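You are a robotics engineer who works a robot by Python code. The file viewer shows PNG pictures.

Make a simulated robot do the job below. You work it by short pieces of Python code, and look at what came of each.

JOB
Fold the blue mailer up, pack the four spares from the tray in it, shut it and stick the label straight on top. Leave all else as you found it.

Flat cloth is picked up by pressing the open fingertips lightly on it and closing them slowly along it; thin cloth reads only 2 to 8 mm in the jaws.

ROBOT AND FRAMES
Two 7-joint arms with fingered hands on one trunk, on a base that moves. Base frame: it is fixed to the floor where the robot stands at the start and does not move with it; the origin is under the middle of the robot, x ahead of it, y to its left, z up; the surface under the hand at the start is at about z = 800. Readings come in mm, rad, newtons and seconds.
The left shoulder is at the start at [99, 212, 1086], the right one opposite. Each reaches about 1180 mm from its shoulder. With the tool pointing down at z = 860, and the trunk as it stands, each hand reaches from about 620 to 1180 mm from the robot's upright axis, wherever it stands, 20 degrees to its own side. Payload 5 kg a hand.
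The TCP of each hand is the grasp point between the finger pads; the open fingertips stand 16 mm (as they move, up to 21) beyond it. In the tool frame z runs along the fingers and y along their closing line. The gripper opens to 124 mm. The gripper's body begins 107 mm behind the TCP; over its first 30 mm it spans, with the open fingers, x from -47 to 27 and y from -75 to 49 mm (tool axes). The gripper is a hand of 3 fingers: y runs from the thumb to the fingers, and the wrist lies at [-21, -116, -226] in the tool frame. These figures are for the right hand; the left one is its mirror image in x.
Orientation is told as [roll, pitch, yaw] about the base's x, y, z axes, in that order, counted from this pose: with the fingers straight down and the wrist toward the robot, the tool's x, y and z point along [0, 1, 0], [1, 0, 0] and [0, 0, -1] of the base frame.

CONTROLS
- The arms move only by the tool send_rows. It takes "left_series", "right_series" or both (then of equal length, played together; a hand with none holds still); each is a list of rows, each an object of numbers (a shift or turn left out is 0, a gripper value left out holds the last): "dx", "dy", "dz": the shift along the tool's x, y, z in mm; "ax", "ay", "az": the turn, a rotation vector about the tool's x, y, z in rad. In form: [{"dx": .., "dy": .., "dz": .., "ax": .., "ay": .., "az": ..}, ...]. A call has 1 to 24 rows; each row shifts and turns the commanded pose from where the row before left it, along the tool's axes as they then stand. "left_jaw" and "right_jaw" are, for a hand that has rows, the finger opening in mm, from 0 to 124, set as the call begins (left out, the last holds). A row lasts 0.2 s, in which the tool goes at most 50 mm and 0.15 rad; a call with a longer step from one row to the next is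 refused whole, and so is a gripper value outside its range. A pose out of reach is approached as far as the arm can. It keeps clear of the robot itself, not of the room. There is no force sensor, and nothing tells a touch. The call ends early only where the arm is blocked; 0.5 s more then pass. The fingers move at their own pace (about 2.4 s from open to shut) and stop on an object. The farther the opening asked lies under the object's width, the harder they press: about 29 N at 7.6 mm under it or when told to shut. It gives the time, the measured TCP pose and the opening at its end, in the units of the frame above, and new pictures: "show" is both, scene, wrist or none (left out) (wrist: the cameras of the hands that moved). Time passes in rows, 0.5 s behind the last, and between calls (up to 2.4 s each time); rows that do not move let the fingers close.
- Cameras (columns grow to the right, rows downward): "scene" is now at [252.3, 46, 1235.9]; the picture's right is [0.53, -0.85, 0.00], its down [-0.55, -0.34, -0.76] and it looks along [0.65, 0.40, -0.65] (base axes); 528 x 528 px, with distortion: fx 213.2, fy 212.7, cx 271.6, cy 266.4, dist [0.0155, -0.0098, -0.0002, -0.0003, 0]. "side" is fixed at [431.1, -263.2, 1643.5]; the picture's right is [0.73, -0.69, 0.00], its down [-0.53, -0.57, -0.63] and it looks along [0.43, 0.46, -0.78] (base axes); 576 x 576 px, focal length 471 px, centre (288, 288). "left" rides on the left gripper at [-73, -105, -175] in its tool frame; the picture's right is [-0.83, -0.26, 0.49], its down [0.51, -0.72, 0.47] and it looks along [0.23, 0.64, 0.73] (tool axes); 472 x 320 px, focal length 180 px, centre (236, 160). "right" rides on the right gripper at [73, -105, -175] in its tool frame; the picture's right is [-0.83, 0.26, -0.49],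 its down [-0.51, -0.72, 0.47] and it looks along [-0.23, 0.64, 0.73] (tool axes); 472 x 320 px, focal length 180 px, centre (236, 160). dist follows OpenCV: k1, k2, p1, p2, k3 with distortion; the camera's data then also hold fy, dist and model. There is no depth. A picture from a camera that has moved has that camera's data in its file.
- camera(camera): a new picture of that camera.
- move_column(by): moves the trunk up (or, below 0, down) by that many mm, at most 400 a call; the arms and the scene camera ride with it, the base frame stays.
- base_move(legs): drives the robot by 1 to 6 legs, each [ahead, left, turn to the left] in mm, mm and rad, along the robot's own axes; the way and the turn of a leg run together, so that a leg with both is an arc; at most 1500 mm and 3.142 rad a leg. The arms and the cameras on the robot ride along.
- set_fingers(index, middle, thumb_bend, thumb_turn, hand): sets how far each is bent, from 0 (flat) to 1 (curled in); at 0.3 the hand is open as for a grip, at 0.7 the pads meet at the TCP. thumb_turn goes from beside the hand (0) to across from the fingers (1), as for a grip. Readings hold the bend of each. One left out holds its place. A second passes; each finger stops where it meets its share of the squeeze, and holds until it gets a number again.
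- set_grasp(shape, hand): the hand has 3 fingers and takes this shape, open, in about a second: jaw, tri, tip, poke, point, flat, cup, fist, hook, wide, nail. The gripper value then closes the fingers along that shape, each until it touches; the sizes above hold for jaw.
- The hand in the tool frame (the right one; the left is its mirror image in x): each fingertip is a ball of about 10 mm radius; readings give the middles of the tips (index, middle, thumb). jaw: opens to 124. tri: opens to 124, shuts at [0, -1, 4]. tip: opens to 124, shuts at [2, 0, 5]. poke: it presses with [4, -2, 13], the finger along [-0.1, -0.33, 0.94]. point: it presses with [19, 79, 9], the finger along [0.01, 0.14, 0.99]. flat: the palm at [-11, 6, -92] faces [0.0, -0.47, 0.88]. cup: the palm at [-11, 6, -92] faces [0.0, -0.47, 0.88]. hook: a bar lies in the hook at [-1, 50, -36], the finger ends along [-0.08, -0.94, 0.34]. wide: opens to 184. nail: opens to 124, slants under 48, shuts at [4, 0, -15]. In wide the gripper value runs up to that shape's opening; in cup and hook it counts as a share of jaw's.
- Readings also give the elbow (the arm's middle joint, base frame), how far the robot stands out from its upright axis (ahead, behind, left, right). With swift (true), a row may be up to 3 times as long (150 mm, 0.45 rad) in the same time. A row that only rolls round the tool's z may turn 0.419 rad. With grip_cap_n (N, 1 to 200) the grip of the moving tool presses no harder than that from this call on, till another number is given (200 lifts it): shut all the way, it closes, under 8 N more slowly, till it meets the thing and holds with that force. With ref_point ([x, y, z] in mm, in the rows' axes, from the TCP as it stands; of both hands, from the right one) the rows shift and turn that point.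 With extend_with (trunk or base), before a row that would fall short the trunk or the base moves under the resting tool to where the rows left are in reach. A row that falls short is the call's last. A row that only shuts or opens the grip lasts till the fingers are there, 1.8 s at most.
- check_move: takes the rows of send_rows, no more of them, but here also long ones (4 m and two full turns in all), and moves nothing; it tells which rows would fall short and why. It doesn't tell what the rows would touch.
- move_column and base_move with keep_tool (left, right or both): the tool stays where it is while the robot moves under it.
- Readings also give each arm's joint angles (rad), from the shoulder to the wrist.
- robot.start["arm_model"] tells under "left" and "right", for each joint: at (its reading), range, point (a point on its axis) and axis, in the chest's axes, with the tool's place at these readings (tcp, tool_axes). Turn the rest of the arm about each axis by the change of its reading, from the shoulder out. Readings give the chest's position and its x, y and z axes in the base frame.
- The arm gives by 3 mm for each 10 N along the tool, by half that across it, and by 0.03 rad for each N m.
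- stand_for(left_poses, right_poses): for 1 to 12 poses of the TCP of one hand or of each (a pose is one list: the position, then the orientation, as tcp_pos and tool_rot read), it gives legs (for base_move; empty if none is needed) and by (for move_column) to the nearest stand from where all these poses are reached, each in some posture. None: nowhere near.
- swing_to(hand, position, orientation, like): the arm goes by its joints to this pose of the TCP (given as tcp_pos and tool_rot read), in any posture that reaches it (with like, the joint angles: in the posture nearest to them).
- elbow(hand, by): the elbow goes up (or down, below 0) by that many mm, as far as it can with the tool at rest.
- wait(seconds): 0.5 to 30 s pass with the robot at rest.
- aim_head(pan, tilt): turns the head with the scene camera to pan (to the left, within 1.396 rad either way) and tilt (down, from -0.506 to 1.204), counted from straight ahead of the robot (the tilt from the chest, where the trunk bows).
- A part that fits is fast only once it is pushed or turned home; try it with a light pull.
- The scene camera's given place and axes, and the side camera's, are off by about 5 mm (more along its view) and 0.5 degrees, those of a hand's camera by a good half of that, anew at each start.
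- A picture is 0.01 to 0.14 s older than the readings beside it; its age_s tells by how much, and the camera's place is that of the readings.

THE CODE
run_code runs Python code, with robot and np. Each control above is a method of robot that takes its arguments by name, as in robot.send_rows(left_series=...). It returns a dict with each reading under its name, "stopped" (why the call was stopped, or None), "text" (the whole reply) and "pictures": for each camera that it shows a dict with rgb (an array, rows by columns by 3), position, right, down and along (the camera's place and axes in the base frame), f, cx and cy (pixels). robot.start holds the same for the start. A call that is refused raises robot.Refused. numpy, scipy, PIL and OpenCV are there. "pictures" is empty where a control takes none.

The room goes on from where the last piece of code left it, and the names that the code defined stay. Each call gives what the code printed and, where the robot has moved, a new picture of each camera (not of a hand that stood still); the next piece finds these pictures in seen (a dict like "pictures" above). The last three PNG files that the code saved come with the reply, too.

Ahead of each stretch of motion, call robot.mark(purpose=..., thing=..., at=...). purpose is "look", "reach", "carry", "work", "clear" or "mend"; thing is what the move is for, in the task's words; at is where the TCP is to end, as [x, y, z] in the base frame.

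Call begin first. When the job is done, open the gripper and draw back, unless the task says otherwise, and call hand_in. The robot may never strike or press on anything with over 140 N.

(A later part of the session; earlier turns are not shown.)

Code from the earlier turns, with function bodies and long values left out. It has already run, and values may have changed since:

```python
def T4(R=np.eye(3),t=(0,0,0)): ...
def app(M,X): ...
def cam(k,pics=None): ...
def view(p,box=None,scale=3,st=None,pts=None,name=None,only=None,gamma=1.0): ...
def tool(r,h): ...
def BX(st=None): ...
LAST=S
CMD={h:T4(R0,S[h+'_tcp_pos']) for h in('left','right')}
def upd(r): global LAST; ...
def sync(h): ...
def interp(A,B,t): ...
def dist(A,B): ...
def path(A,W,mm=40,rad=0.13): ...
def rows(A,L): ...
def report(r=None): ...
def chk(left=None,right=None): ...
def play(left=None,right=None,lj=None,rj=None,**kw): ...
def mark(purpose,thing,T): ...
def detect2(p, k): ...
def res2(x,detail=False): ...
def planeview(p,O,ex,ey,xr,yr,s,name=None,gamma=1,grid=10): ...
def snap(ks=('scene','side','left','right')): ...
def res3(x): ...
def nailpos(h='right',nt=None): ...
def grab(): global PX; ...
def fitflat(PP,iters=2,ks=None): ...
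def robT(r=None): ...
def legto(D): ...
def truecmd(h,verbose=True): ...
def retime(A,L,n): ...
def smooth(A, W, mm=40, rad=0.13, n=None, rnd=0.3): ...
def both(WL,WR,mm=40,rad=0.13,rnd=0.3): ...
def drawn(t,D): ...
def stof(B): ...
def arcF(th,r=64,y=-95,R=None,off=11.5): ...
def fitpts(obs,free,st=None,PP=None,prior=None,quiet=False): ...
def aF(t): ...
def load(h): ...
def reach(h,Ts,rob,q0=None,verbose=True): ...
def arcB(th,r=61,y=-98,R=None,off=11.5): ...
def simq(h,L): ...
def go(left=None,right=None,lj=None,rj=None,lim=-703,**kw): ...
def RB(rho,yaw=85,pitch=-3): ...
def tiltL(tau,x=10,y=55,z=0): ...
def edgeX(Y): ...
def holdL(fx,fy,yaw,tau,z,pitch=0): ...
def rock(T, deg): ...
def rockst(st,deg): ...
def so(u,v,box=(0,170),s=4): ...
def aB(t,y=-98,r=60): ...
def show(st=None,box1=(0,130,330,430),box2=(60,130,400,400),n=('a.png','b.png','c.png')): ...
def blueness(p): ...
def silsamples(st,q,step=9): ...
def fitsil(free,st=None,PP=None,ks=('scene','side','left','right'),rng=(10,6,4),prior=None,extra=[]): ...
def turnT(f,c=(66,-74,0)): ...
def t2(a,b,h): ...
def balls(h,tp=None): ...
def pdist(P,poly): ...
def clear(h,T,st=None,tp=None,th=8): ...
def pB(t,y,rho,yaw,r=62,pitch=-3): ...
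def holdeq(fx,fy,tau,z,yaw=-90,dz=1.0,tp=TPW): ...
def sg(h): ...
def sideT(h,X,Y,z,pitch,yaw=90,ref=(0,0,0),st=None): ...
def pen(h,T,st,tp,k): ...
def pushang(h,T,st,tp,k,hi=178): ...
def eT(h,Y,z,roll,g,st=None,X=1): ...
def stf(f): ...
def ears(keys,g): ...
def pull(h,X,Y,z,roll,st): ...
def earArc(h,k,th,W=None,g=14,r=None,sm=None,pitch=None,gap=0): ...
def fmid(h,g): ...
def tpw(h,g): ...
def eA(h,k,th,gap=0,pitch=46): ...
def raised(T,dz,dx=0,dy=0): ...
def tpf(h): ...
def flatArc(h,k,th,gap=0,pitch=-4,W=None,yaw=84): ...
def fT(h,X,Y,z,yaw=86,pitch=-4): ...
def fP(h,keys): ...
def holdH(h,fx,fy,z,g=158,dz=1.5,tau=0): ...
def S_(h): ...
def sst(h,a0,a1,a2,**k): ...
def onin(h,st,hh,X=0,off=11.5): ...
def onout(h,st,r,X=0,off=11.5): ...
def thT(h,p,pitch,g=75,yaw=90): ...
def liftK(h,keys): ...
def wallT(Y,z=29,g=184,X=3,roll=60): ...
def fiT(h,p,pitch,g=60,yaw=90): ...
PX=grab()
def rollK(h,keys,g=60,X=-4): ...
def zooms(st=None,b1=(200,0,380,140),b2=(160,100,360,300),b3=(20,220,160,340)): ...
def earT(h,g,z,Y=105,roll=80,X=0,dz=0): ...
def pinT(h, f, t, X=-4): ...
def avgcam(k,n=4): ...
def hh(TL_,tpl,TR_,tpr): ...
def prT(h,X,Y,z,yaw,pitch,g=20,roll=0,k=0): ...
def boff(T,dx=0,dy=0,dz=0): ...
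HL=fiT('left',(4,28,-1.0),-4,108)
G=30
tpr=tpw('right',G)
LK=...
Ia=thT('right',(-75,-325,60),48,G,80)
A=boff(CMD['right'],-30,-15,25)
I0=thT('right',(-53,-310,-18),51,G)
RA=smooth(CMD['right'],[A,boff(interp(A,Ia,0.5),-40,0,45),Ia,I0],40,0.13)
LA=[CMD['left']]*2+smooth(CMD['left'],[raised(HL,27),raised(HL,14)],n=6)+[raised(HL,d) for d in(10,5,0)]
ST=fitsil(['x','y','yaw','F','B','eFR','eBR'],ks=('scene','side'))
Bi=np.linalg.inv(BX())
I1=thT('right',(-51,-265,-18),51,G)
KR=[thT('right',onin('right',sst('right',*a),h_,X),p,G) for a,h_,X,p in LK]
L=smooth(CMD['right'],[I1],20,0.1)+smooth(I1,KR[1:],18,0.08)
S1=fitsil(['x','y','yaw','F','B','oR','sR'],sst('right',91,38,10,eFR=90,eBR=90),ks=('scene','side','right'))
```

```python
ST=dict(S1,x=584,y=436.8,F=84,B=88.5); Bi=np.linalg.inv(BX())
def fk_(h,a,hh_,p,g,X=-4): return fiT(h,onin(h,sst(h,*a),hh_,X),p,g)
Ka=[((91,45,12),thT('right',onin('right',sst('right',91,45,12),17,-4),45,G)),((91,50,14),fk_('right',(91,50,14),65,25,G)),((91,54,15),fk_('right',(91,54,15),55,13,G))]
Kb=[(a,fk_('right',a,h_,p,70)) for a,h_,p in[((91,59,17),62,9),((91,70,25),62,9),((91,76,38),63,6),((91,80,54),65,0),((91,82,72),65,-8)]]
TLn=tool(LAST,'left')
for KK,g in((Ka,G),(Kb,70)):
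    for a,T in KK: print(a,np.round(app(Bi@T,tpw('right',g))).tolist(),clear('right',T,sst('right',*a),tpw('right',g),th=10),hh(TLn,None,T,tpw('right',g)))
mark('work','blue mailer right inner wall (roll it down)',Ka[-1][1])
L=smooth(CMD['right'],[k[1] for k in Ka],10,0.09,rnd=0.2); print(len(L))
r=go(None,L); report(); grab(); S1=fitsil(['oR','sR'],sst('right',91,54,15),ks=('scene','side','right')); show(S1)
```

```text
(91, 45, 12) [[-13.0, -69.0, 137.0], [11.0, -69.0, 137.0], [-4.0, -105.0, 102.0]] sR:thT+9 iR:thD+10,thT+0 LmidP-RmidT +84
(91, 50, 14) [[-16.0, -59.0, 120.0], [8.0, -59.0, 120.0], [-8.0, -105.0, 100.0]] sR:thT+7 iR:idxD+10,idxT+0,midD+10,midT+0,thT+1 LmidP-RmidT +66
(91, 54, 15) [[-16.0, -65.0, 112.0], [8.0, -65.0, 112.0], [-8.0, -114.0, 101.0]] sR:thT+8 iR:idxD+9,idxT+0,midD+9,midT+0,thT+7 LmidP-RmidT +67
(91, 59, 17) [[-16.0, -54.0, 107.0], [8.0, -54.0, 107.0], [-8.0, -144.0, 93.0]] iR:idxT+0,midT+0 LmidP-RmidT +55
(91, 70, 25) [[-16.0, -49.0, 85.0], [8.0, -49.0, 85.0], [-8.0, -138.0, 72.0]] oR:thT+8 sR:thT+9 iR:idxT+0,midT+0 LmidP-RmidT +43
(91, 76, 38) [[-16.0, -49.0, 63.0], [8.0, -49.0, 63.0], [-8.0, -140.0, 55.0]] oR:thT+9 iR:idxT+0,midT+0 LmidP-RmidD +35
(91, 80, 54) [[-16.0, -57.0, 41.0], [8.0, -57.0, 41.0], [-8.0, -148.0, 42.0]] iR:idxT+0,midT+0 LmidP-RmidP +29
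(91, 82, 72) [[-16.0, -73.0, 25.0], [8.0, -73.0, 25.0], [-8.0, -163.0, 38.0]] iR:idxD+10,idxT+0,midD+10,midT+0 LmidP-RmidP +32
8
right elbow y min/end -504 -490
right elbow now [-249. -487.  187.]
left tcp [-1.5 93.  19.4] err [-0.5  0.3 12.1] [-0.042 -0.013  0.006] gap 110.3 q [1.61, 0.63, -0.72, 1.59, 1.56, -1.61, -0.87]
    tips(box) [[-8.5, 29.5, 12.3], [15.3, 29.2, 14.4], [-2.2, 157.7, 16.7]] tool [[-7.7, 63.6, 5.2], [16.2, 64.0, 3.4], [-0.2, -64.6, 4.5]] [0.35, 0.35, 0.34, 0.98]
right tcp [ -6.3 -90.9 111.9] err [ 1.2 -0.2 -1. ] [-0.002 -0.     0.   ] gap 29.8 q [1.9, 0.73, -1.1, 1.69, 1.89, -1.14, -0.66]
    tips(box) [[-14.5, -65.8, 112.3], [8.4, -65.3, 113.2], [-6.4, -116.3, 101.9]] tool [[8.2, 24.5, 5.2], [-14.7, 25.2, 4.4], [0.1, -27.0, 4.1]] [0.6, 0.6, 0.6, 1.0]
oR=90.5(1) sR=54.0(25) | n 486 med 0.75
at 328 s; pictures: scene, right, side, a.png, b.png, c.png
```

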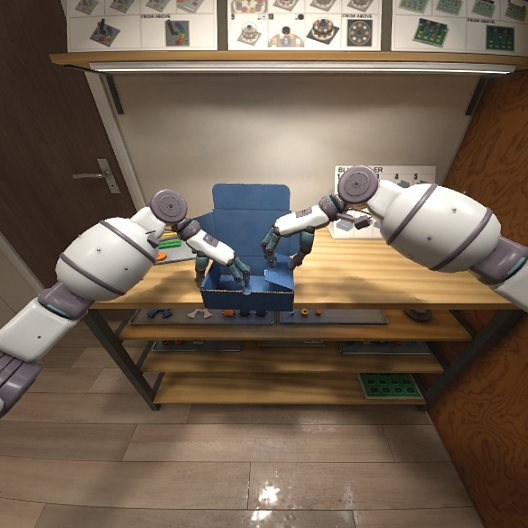

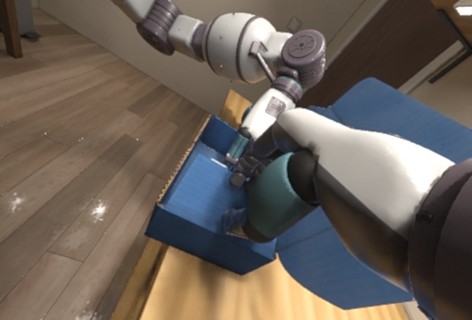

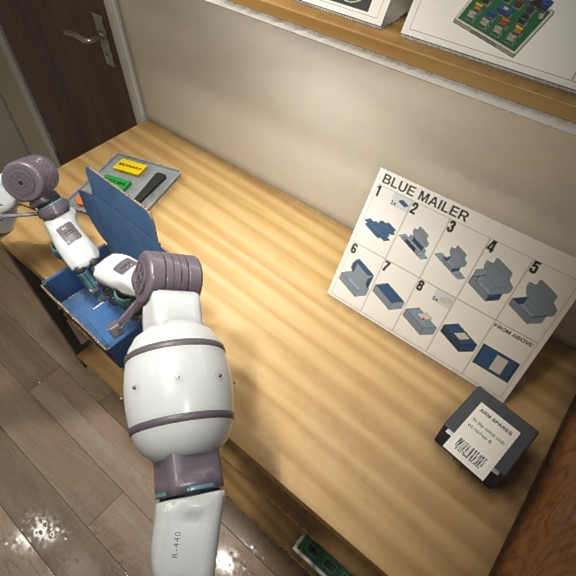

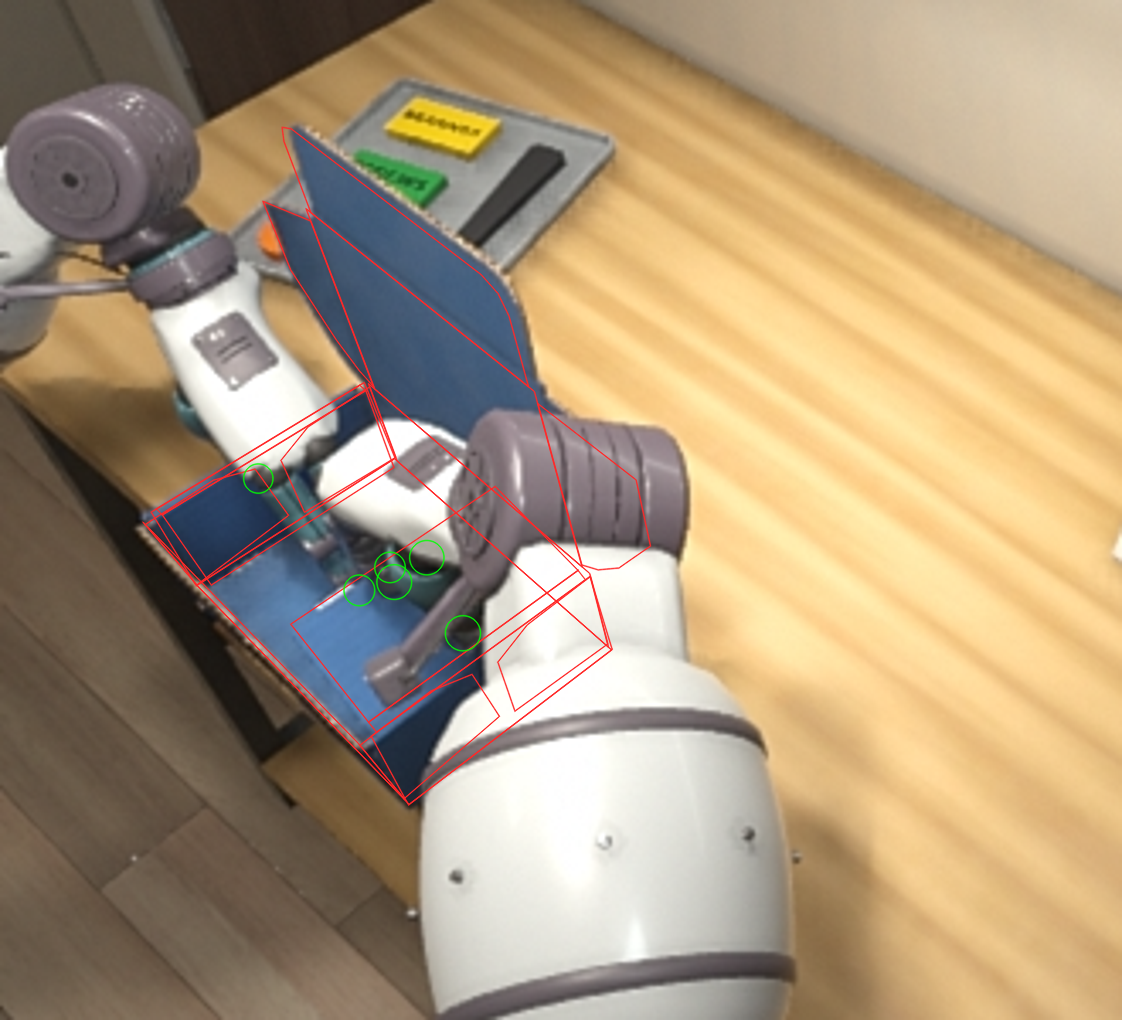

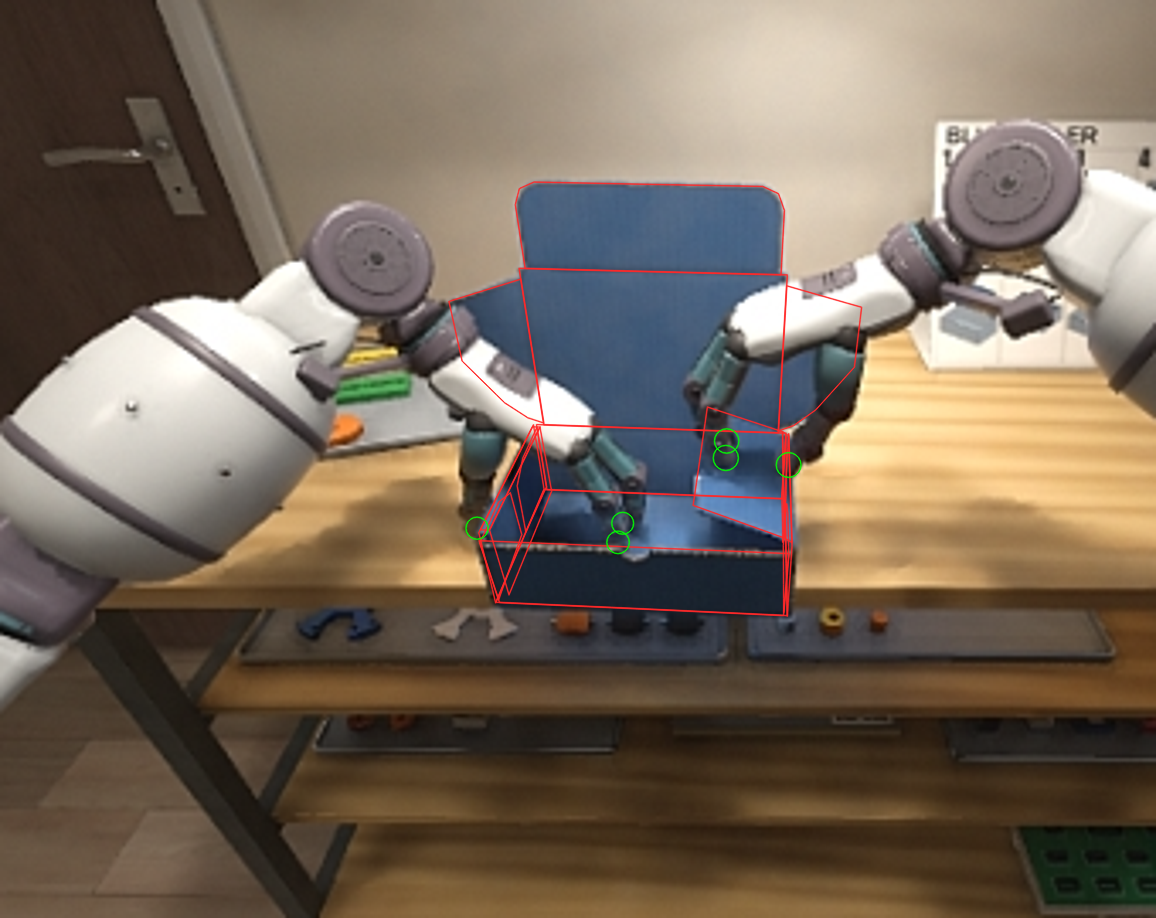

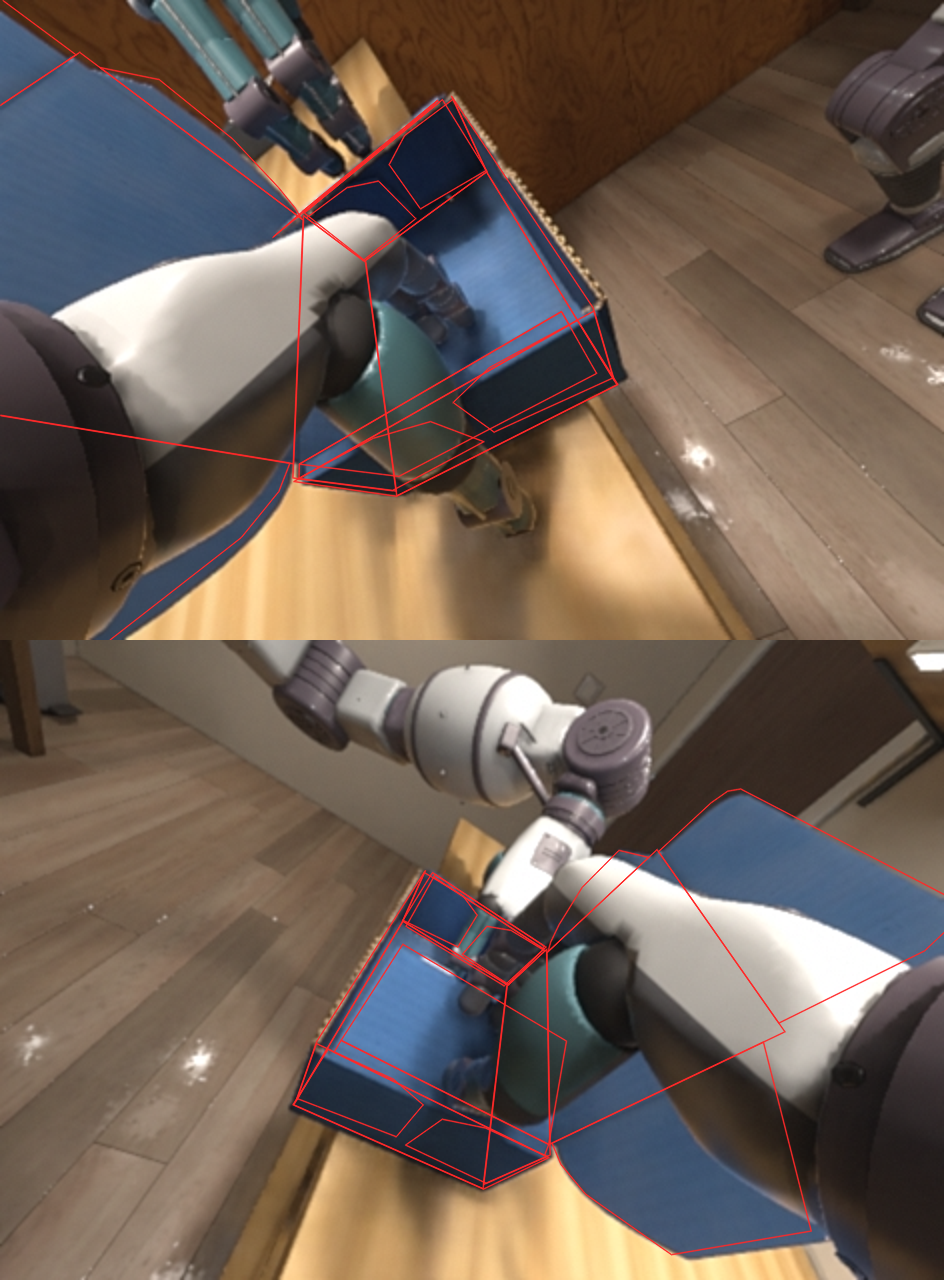

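```python
L=smooth(CMD['right'],[Kb[0][1]],n=2)+smooth(Kb[0][1],[k[1] for k in Kb[1:]],8,0.08); print(len(L))
mark('work','blue mailer right inner wall (roll it down)',Kb[-1][1])
r=go(None,L,None,70); report(); grab(); S1=fitsil(['x','y','yaw','F','B','oR'],sst('right',91,82,72),ks=('scene','side','right')); show(S1)
```

```text
12
right elbow y min/end -489 -466
right elbow now [-226. -465.  208.]
left tcp [-2.  92.4 21.3] err [-1.1 -0.3 14. ] [-0.041 -0.014  0.005] gap 110.9 q [1.61, 0.63, -0.72, 1.59, 1.56, -1.61, -0.87]
    tips(box) [[-9.1, 28.9, 14.2], [14.7, 28.7, 14.7], [-2.6, 157.1, 18.7]] tool [[-7.7, 63.6, 5.2], [16.1, 64.0, 5.0], [-0.2, -64.6, 4.5]] [0.35, 0.35, 0.34, 0.98]
right tcp [  -6.7 -116.2   37.3] err [ 0.8  0.9 -0. ] [-0.002  0.001 -0.002] gap 70.3 q [1.99, 0.67, -1.28, 1.67, 1.68, -1.31, -0.56]
    tips(box) [[-14.3, -73.2, 25.9], [9.7, -73.0, 25.8], [-6.2, -162.3, 40.2]] tool [[7.6, 44.2, 5.2], [-16.4, 44.4, 5.3], [-0.6, -46.0, 3.6]] [0.48, 0.48, 0.47, 1.0]
x=587.9(0) y=435.9(0) yaw=0.072(0.002) F=82.1(0) B=88.7(0) oR=91.4(1) | n 466 med 0.49
at 331 s; pictures: scene, right, side, a.png, b.png, c.png
```

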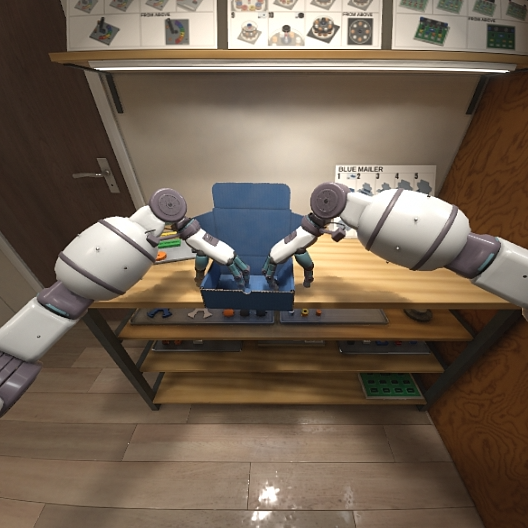

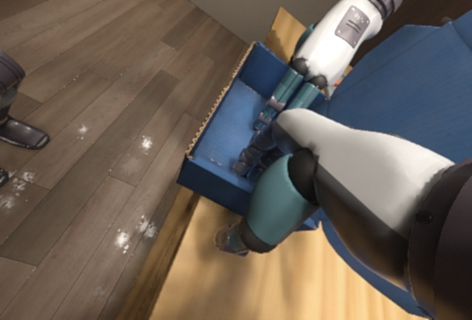

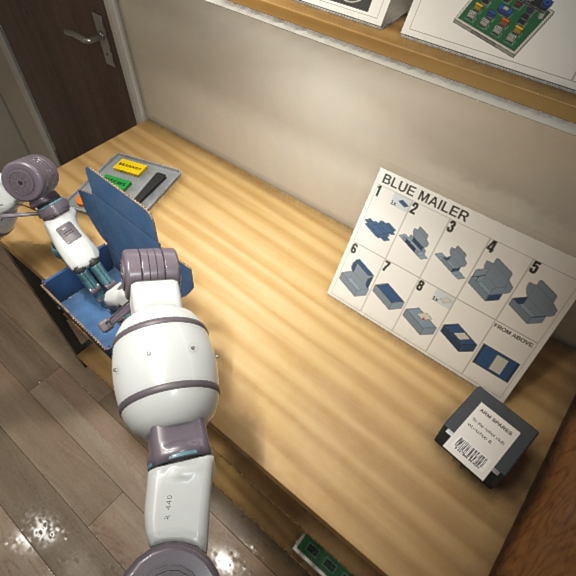

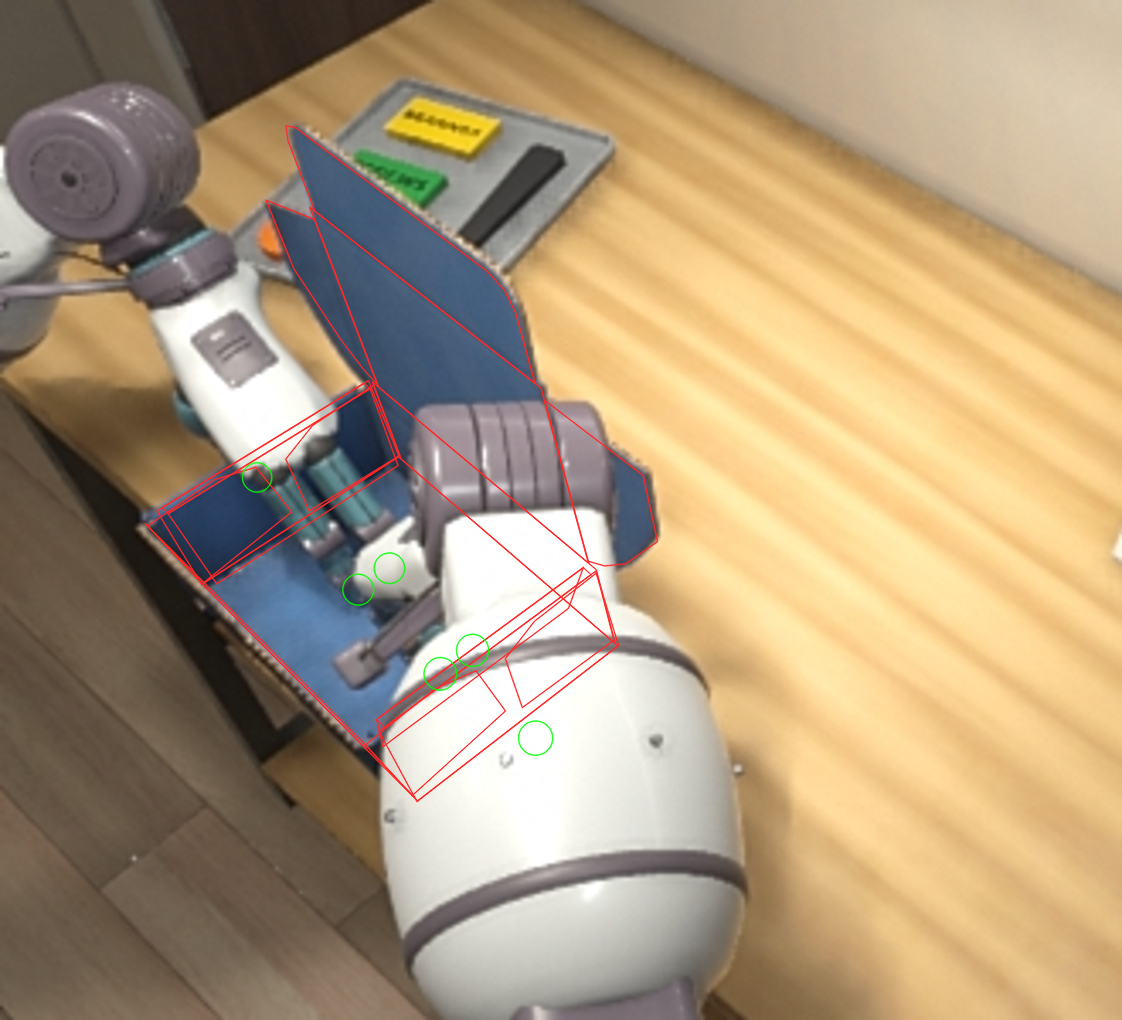

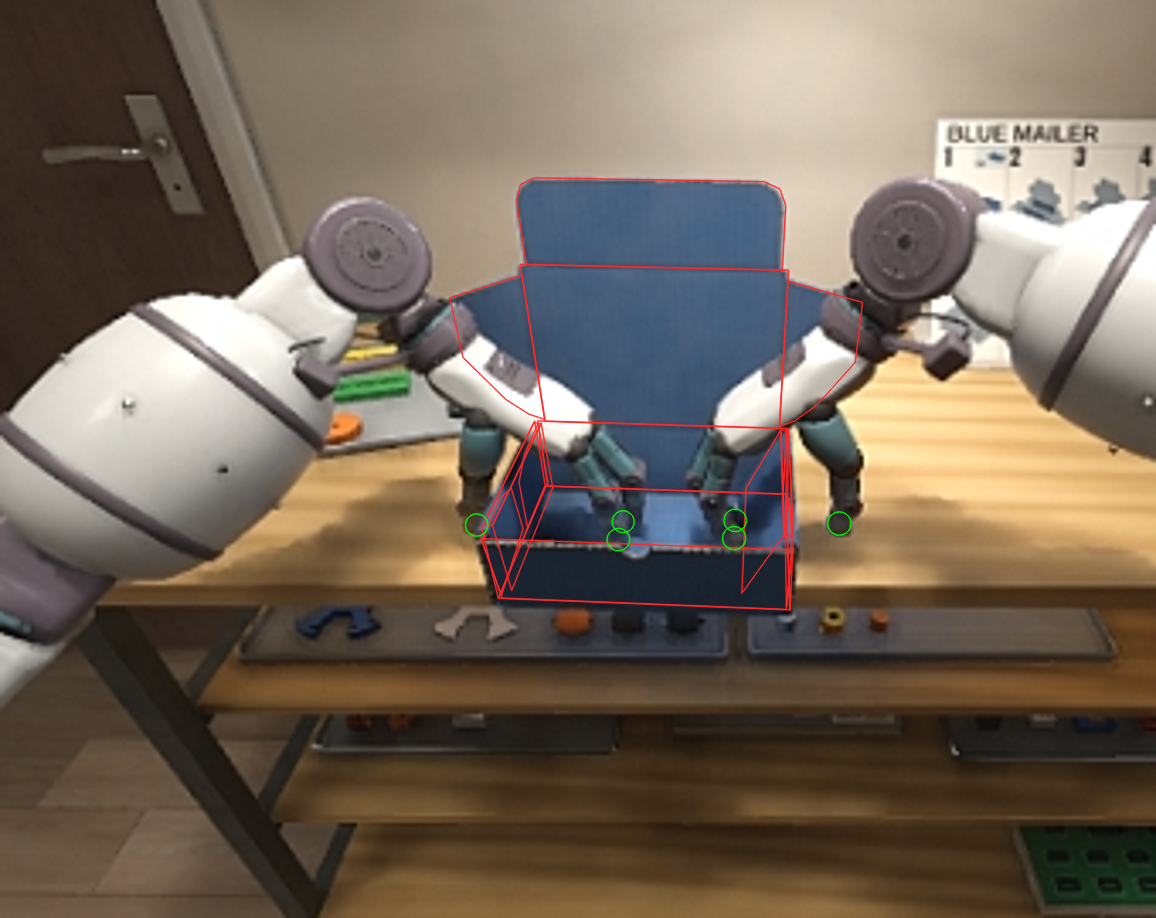

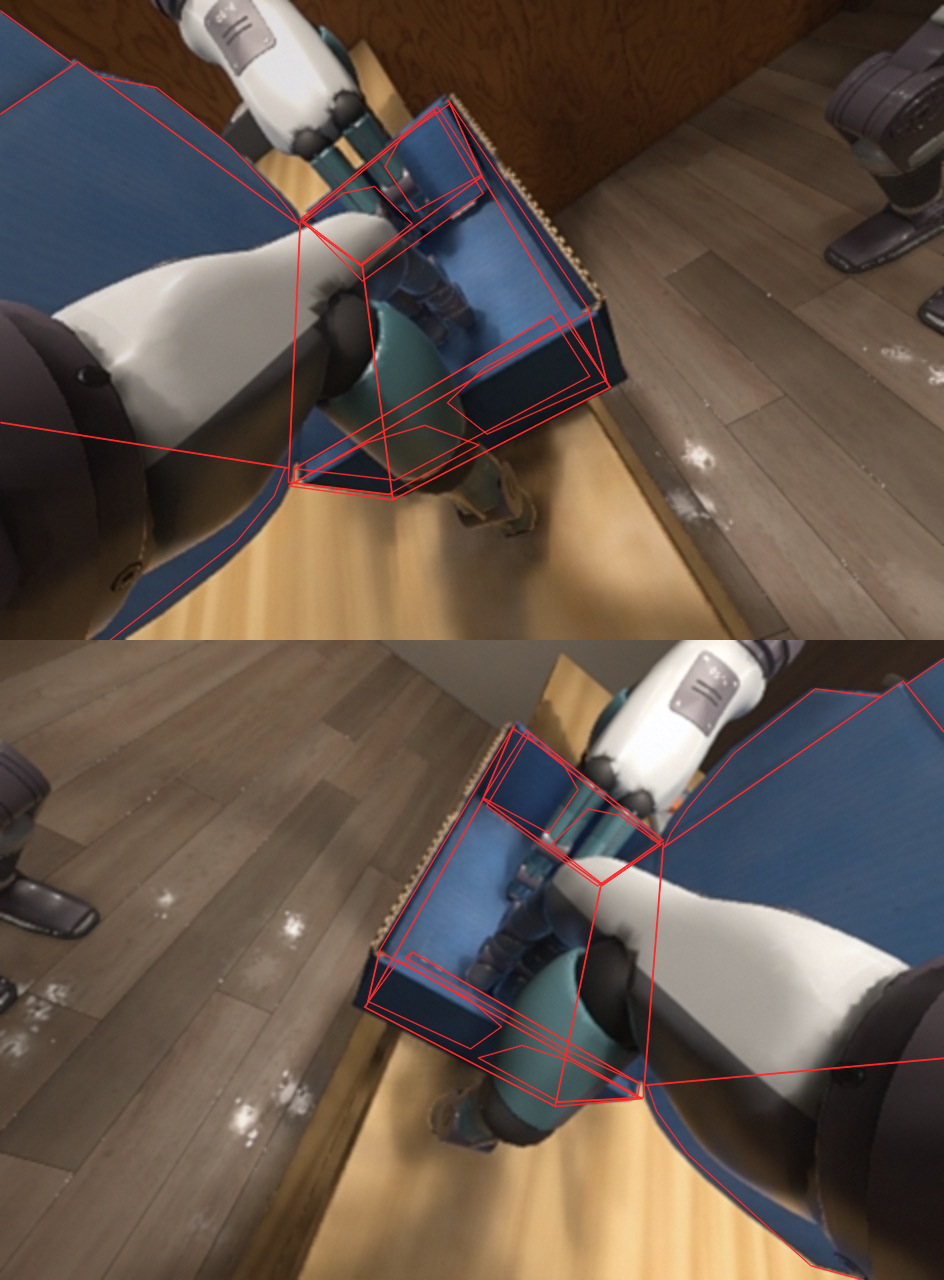

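```python
T=fiT('right',(-4,83,20.5),-10,70); print(np.round((Bi@T)[:3,3],1))
mark('work','blue mailer right inner wall (press against the ears)',T)
r=go(None,smooth(CMD['right'],[T],n=3)+[T],None,30); report()
r=upd(robot.set_fingers(index=0.76,middle=0.76,hand='right')); report()
grab(); view(cam('left',PX),(170,40,290,150),8,None,None,'a.png',gamma=0.6); view(cam('right',PX),(160,120,300,260),7,None,None,'c.png',gamma=0.6)
```

```text
[  -7.5 -126.2   34.5]
right elbow y min/end -468 -468
right elbow now [-226. -467.  210.]
left tcp [-1.8 92.  20.8] err [-0.9 -0.7 13.5] [-0.041 -0.014  0.005] gap 110.4 q [1.61, 0.63, -0.72, 1.59, 1.56, -1.61, -0.87]
    tips(box) [[-9.0, 28.5, 13.7], [14.8, 28.3, 14.2], [-2.5, 156.7, 18.2]] tool [[-7.7, 63.6, 5.2], [16.1, 64.0, 5.0], [-0.2, -64.6, 4.5]] [0.35, 0.35, 0.34, 0.98]
right tcp [  -6.6 -124.8   33.9] err [ 0.9  1.4 -0.6] [ 0.002 -0.    -0.001] gap 53.8 q [1.99, 0.68, -1.29, 1.68, 1.67, -1.33, -0.56]
    tips(box) [[-14.3, -87.0, 23.0], [9.7, -86.8, 22.1], [-6.2, -155.3, 36.6]] tool [[7.7, 39.1, 4.2], [-16.3, 39.5, 5.1], [-0.4, -30.5, 2.6]] [0.51, 0.5, 0.56, 1.0]
left tcp [-2.2 90.4 20.1] err [-1.3 -2.3 12.8] [-0.042 -0.015  0.004] gap 112.1 q [1.61, 0.63, -0.72, 1.59, 1.56, -1.61, -0.87]
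    tips(box) [[-9.4, 27.0, 13.0], [14.4, 22.4, 14.0], [-2.8, 155.1, 17.4]] tool [[-7.7, 63.6, 5.2], [16.1, 68.3, 4.4], [-0.2, -64.6, 4.5]] [0.35, 0.33, 0.34, 0.98]
right tcp [  -7.  -124.    34.4] err [ 0.5  2.2 -0.1] [ 0.006 -0.    -0.001] gap 42.1 q [1.99, 0.68, -1.29, 1.68, 1.67, -1.33, -0.56]
    tips(box) [[-16.2, -95.6, 22.3], [9.6, -94.6, 22.4], [-7.2, -151.0, 36.3]] tool [[9.2, 30.0, 7.2], [-16.6, 31.0, 6.9], [0.1, -26.9, 2.7]] [0.55, 0.55, 0.58, 1.0]
at 334 s; pictures: scene, right, side, a.png, c.png
```

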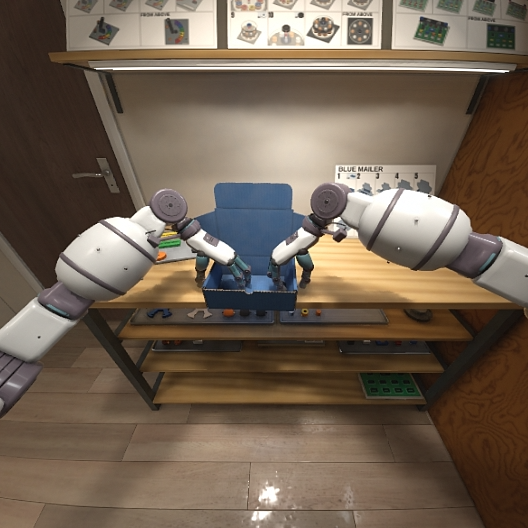

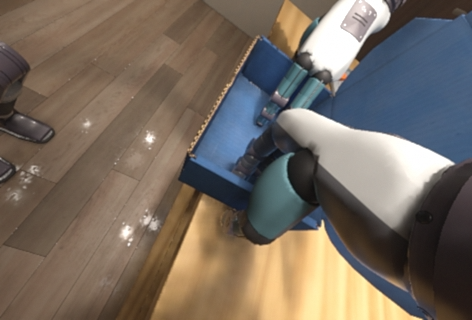

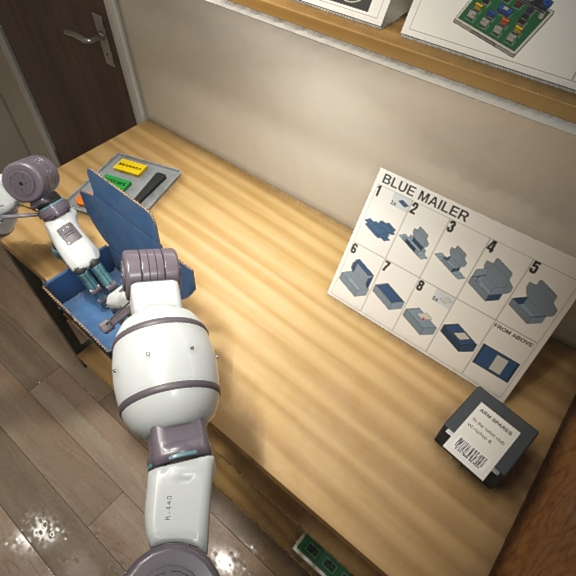

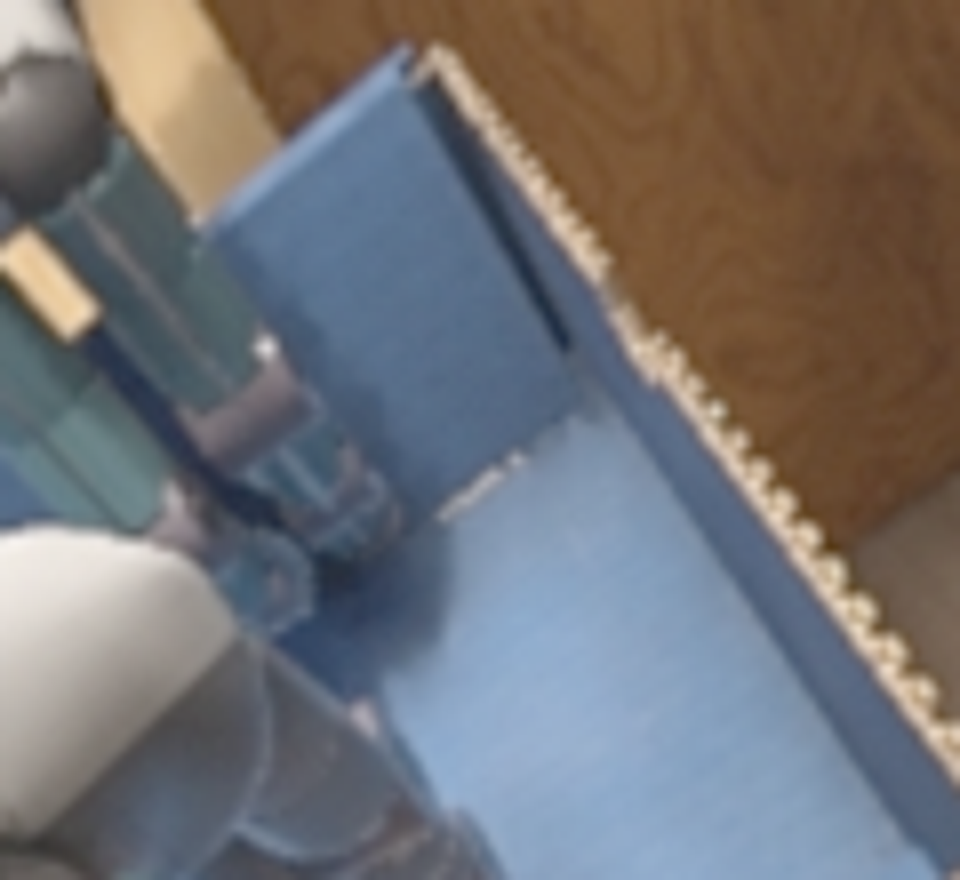

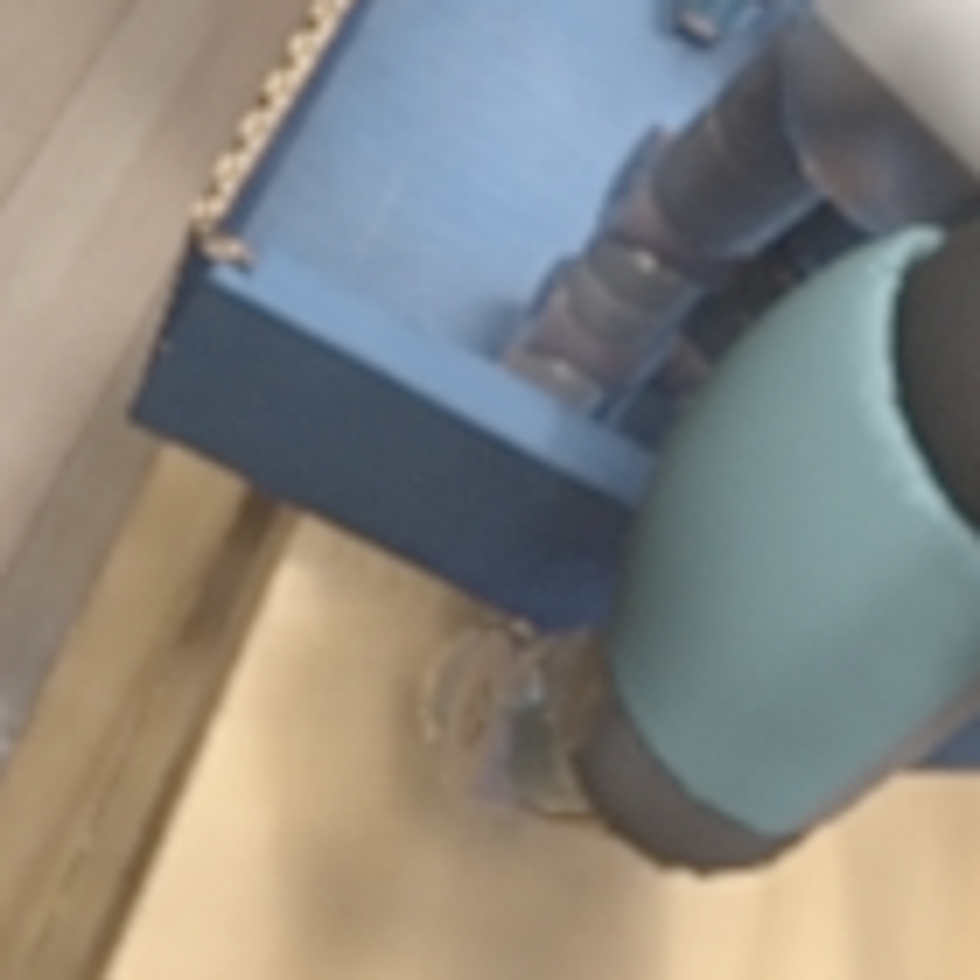

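```python
S1=fitsil(['x','y','yaw','F','B','lid','oR'],sst('right',91,82,82)); ST=dict(S1); Bi=np.linalg.inv(BX()); report()
Tc=Bi@CMD['right']; T=BX()@T4(Tc[:3,:3],(Tc[0,3],-115.5,Tc[2,3]-1)); print(np.round(Tc[:3,3],1))
mark('work','blue mailer right inner wall (press against the ears)',T)
r=go(None,smooth(CMD['right'],[T],n=4)+[T]*10,None,0); report()
grab(); S1=fitsil(['x','y','yaw','F','B','lid','oR'],sst('right',90,80,98)); view(cam('left',PX),(170,40,290,150),8,None,None,'a.png',gamma=0.6); view(cam('right',PX),(160,120,300,260),7,None,None,'c.png',gamma=0.6)
```

```text
x=588.9(0) y=431.0(0) yaw=0.074(0.002) F=81.6(0) B=91.6(1) lid=-3.3(1) oR=89.2(1) | n 531 med 0.5
left tcp [-5.8 96.6 20.1] err [-1.3 -2.3 12.8] [-0.042 -0.015  0.004] gap 112.1 q [1.61, 0.63, -0.72, 1.59, 1.56, -1.61, -0.87]
    tips(box) [[-13.6, 33.2, 13.0], [10.2, 28.4, 14.0], [-5.8, 161.3, 17.4]] tool [[-7.7, 63.6, 5.2], [16.1, 68.3, 4.4], [-0.2, -64.6, 4.5]] [0.35, 0.33, 0.34, 0.98]
right tcp [ -12.7 -117.8   34.4] err [ 0.5  2.2 -0.1] [ 0.006 -0.    -0.001] gap 42.1 q [1.99, 0.68, -1.29, 1.68, 1.67, -1.33, -0.56]
    tips(box) [[-21.6, -89.3, 22.3], [4.2, -88.6, 22.4], [-13.1, -144.8, 36.3]] tool [[9.2, 30.0, 7.2], [-16.6, 31.0, 6.9], [0.1, -26.9, 2.7]] [0.55, 0.55, 0.58, 1.0]
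[ -13.2 -120.    34.5]
right elbow y min/end -467 -465
right elbow now [-226. -464.  206.]
left tcp [-5.5 95.1 19.1] err [-1.  -3.8 11.8] [-0.042 -0.018  0.002] gap 108.9 q [1.61, 0.63, -0.72, 1.6, 1.56, -1.61, -0.87]
    tips(box) [[-13.4, 31.7, 12.0], [10.4, 32.5, 12.5], [-5.3, 159.8, 16.4]] tool [[-7.7, 63.6, 5.2], [16.1, 62.6, 5.1], [-0.2, -64.6, 4.5]] [0.35, 0.36, 0.34, 0.98]
right tcp [ -10.5 -116.2   31. ] err [ 2.7 -0.7 -2.5] [ 0.006 -0.    -0.003] gap 14.1 q [1.99, 0.67, -1.29, 1.67, 1.66, -1.32, -0.55]
    tips(box) [[-18.7, -102.0, 24.7], [4.7, -100.1, 26.0], [-10.7, -125.4, 31.0]] tool [[8.4, 15.0, 3.8], [-15.0, 16.9, 2.2], [0.1, -9.0, 1.5]] [0.68, 0.67, 0.68, 1.0]
x=589.1(0) y=435.8(0) yaw=0.080(0.002) F=81.5(0) B=91.3(1) lid=-2.8(1) oR=91.6(1) | n 525 med 0.5
at 337 s; pictures: scene, right, side, a.png, c.png
```

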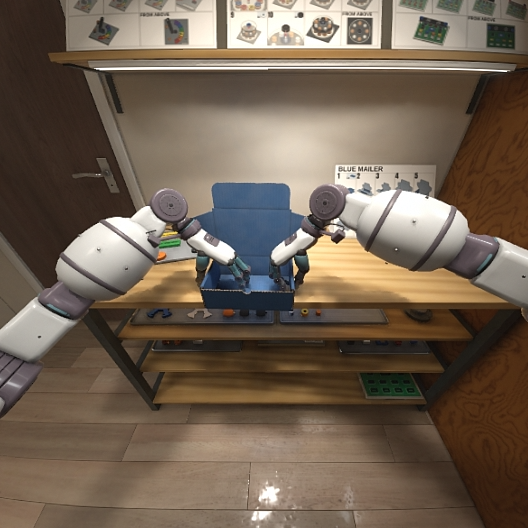

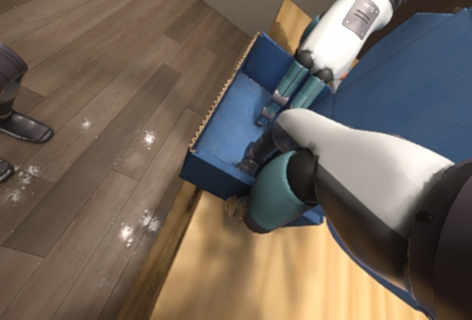

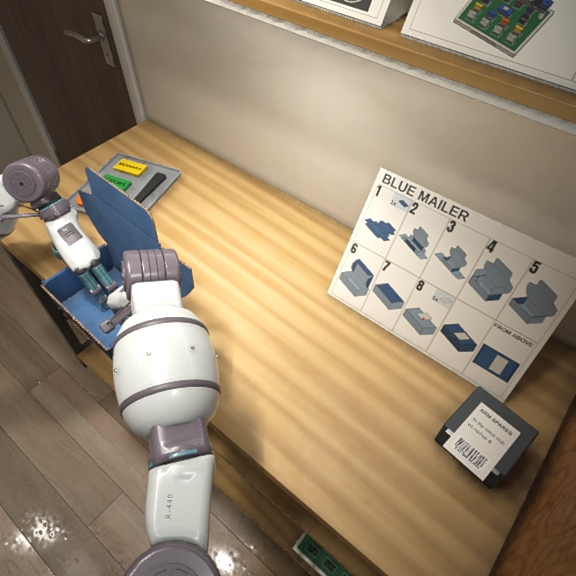

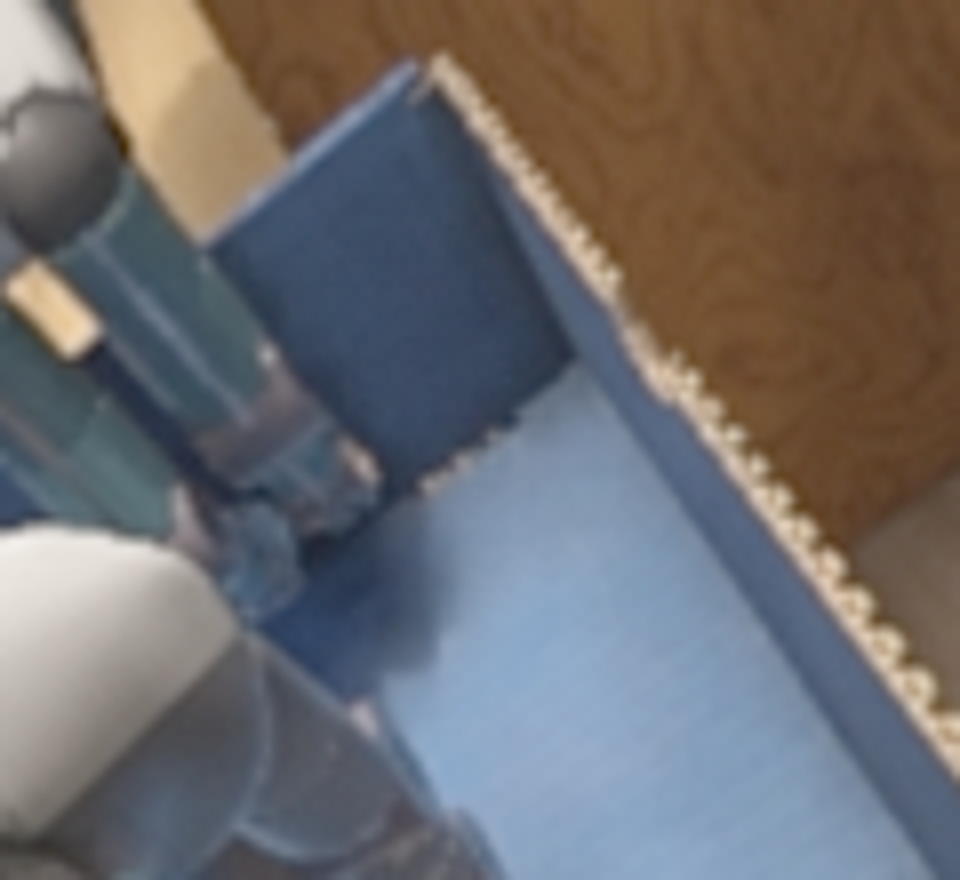

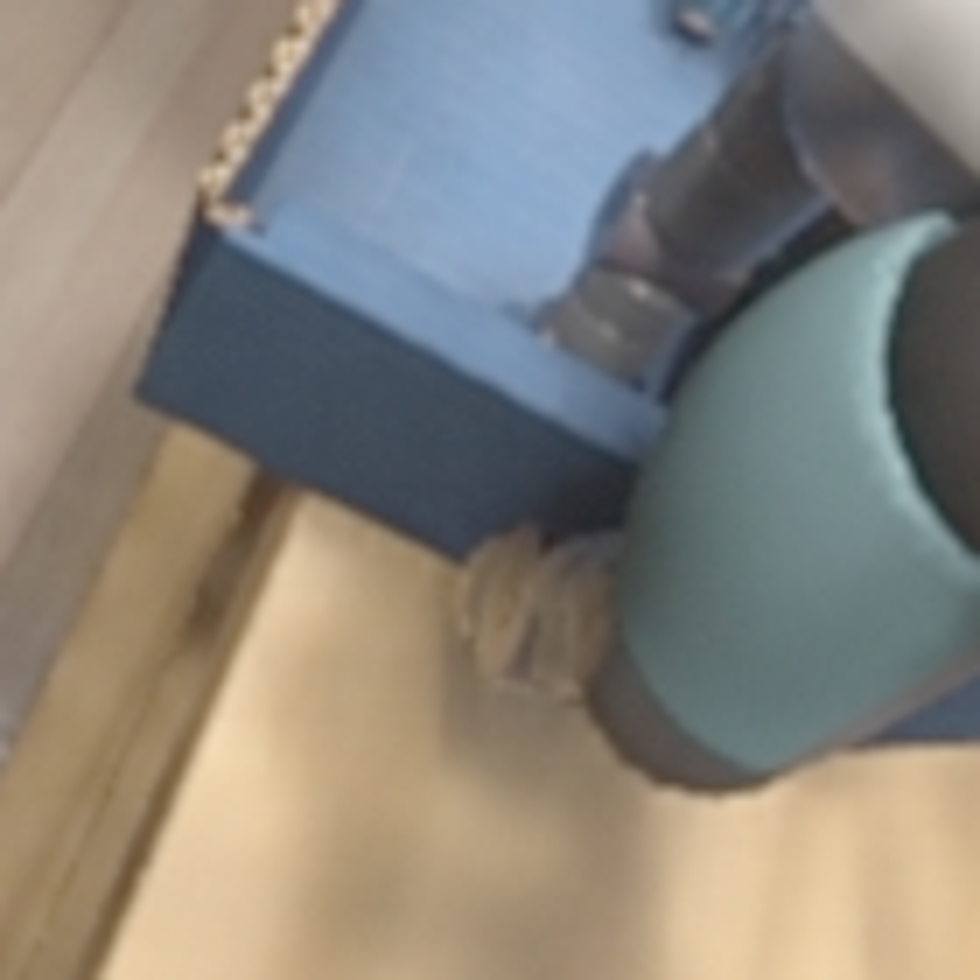

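```python
import cv2
p=cam('right',PX); print(p['rgb'][172,195],p['rgb'][185,200],p['rgb'][160,170]); p=cam('scene',PX); print(p['rgb'][302,250],p['rgb'][312,250])
S2=dict(S1,x=584,F=85.5,B=88,lid=0); 
view(cam('right',PX),(160,120,360,260),5,S2,None,'c.png',gamma=0.6); view(cam('left',PX),(130,40,330,260),4.5,S2,None,'a.png',gamma=0.6); view(cam('scene',PX),(190,260,310,320),9,S2,None,'b.png',gamma=0.6)
```

```text
[26 35 48] [25 32 42] [145 123 104]
[27 38 49] [59 68 82]
at 337 s; pictures: c.png, a.png, b.png
```

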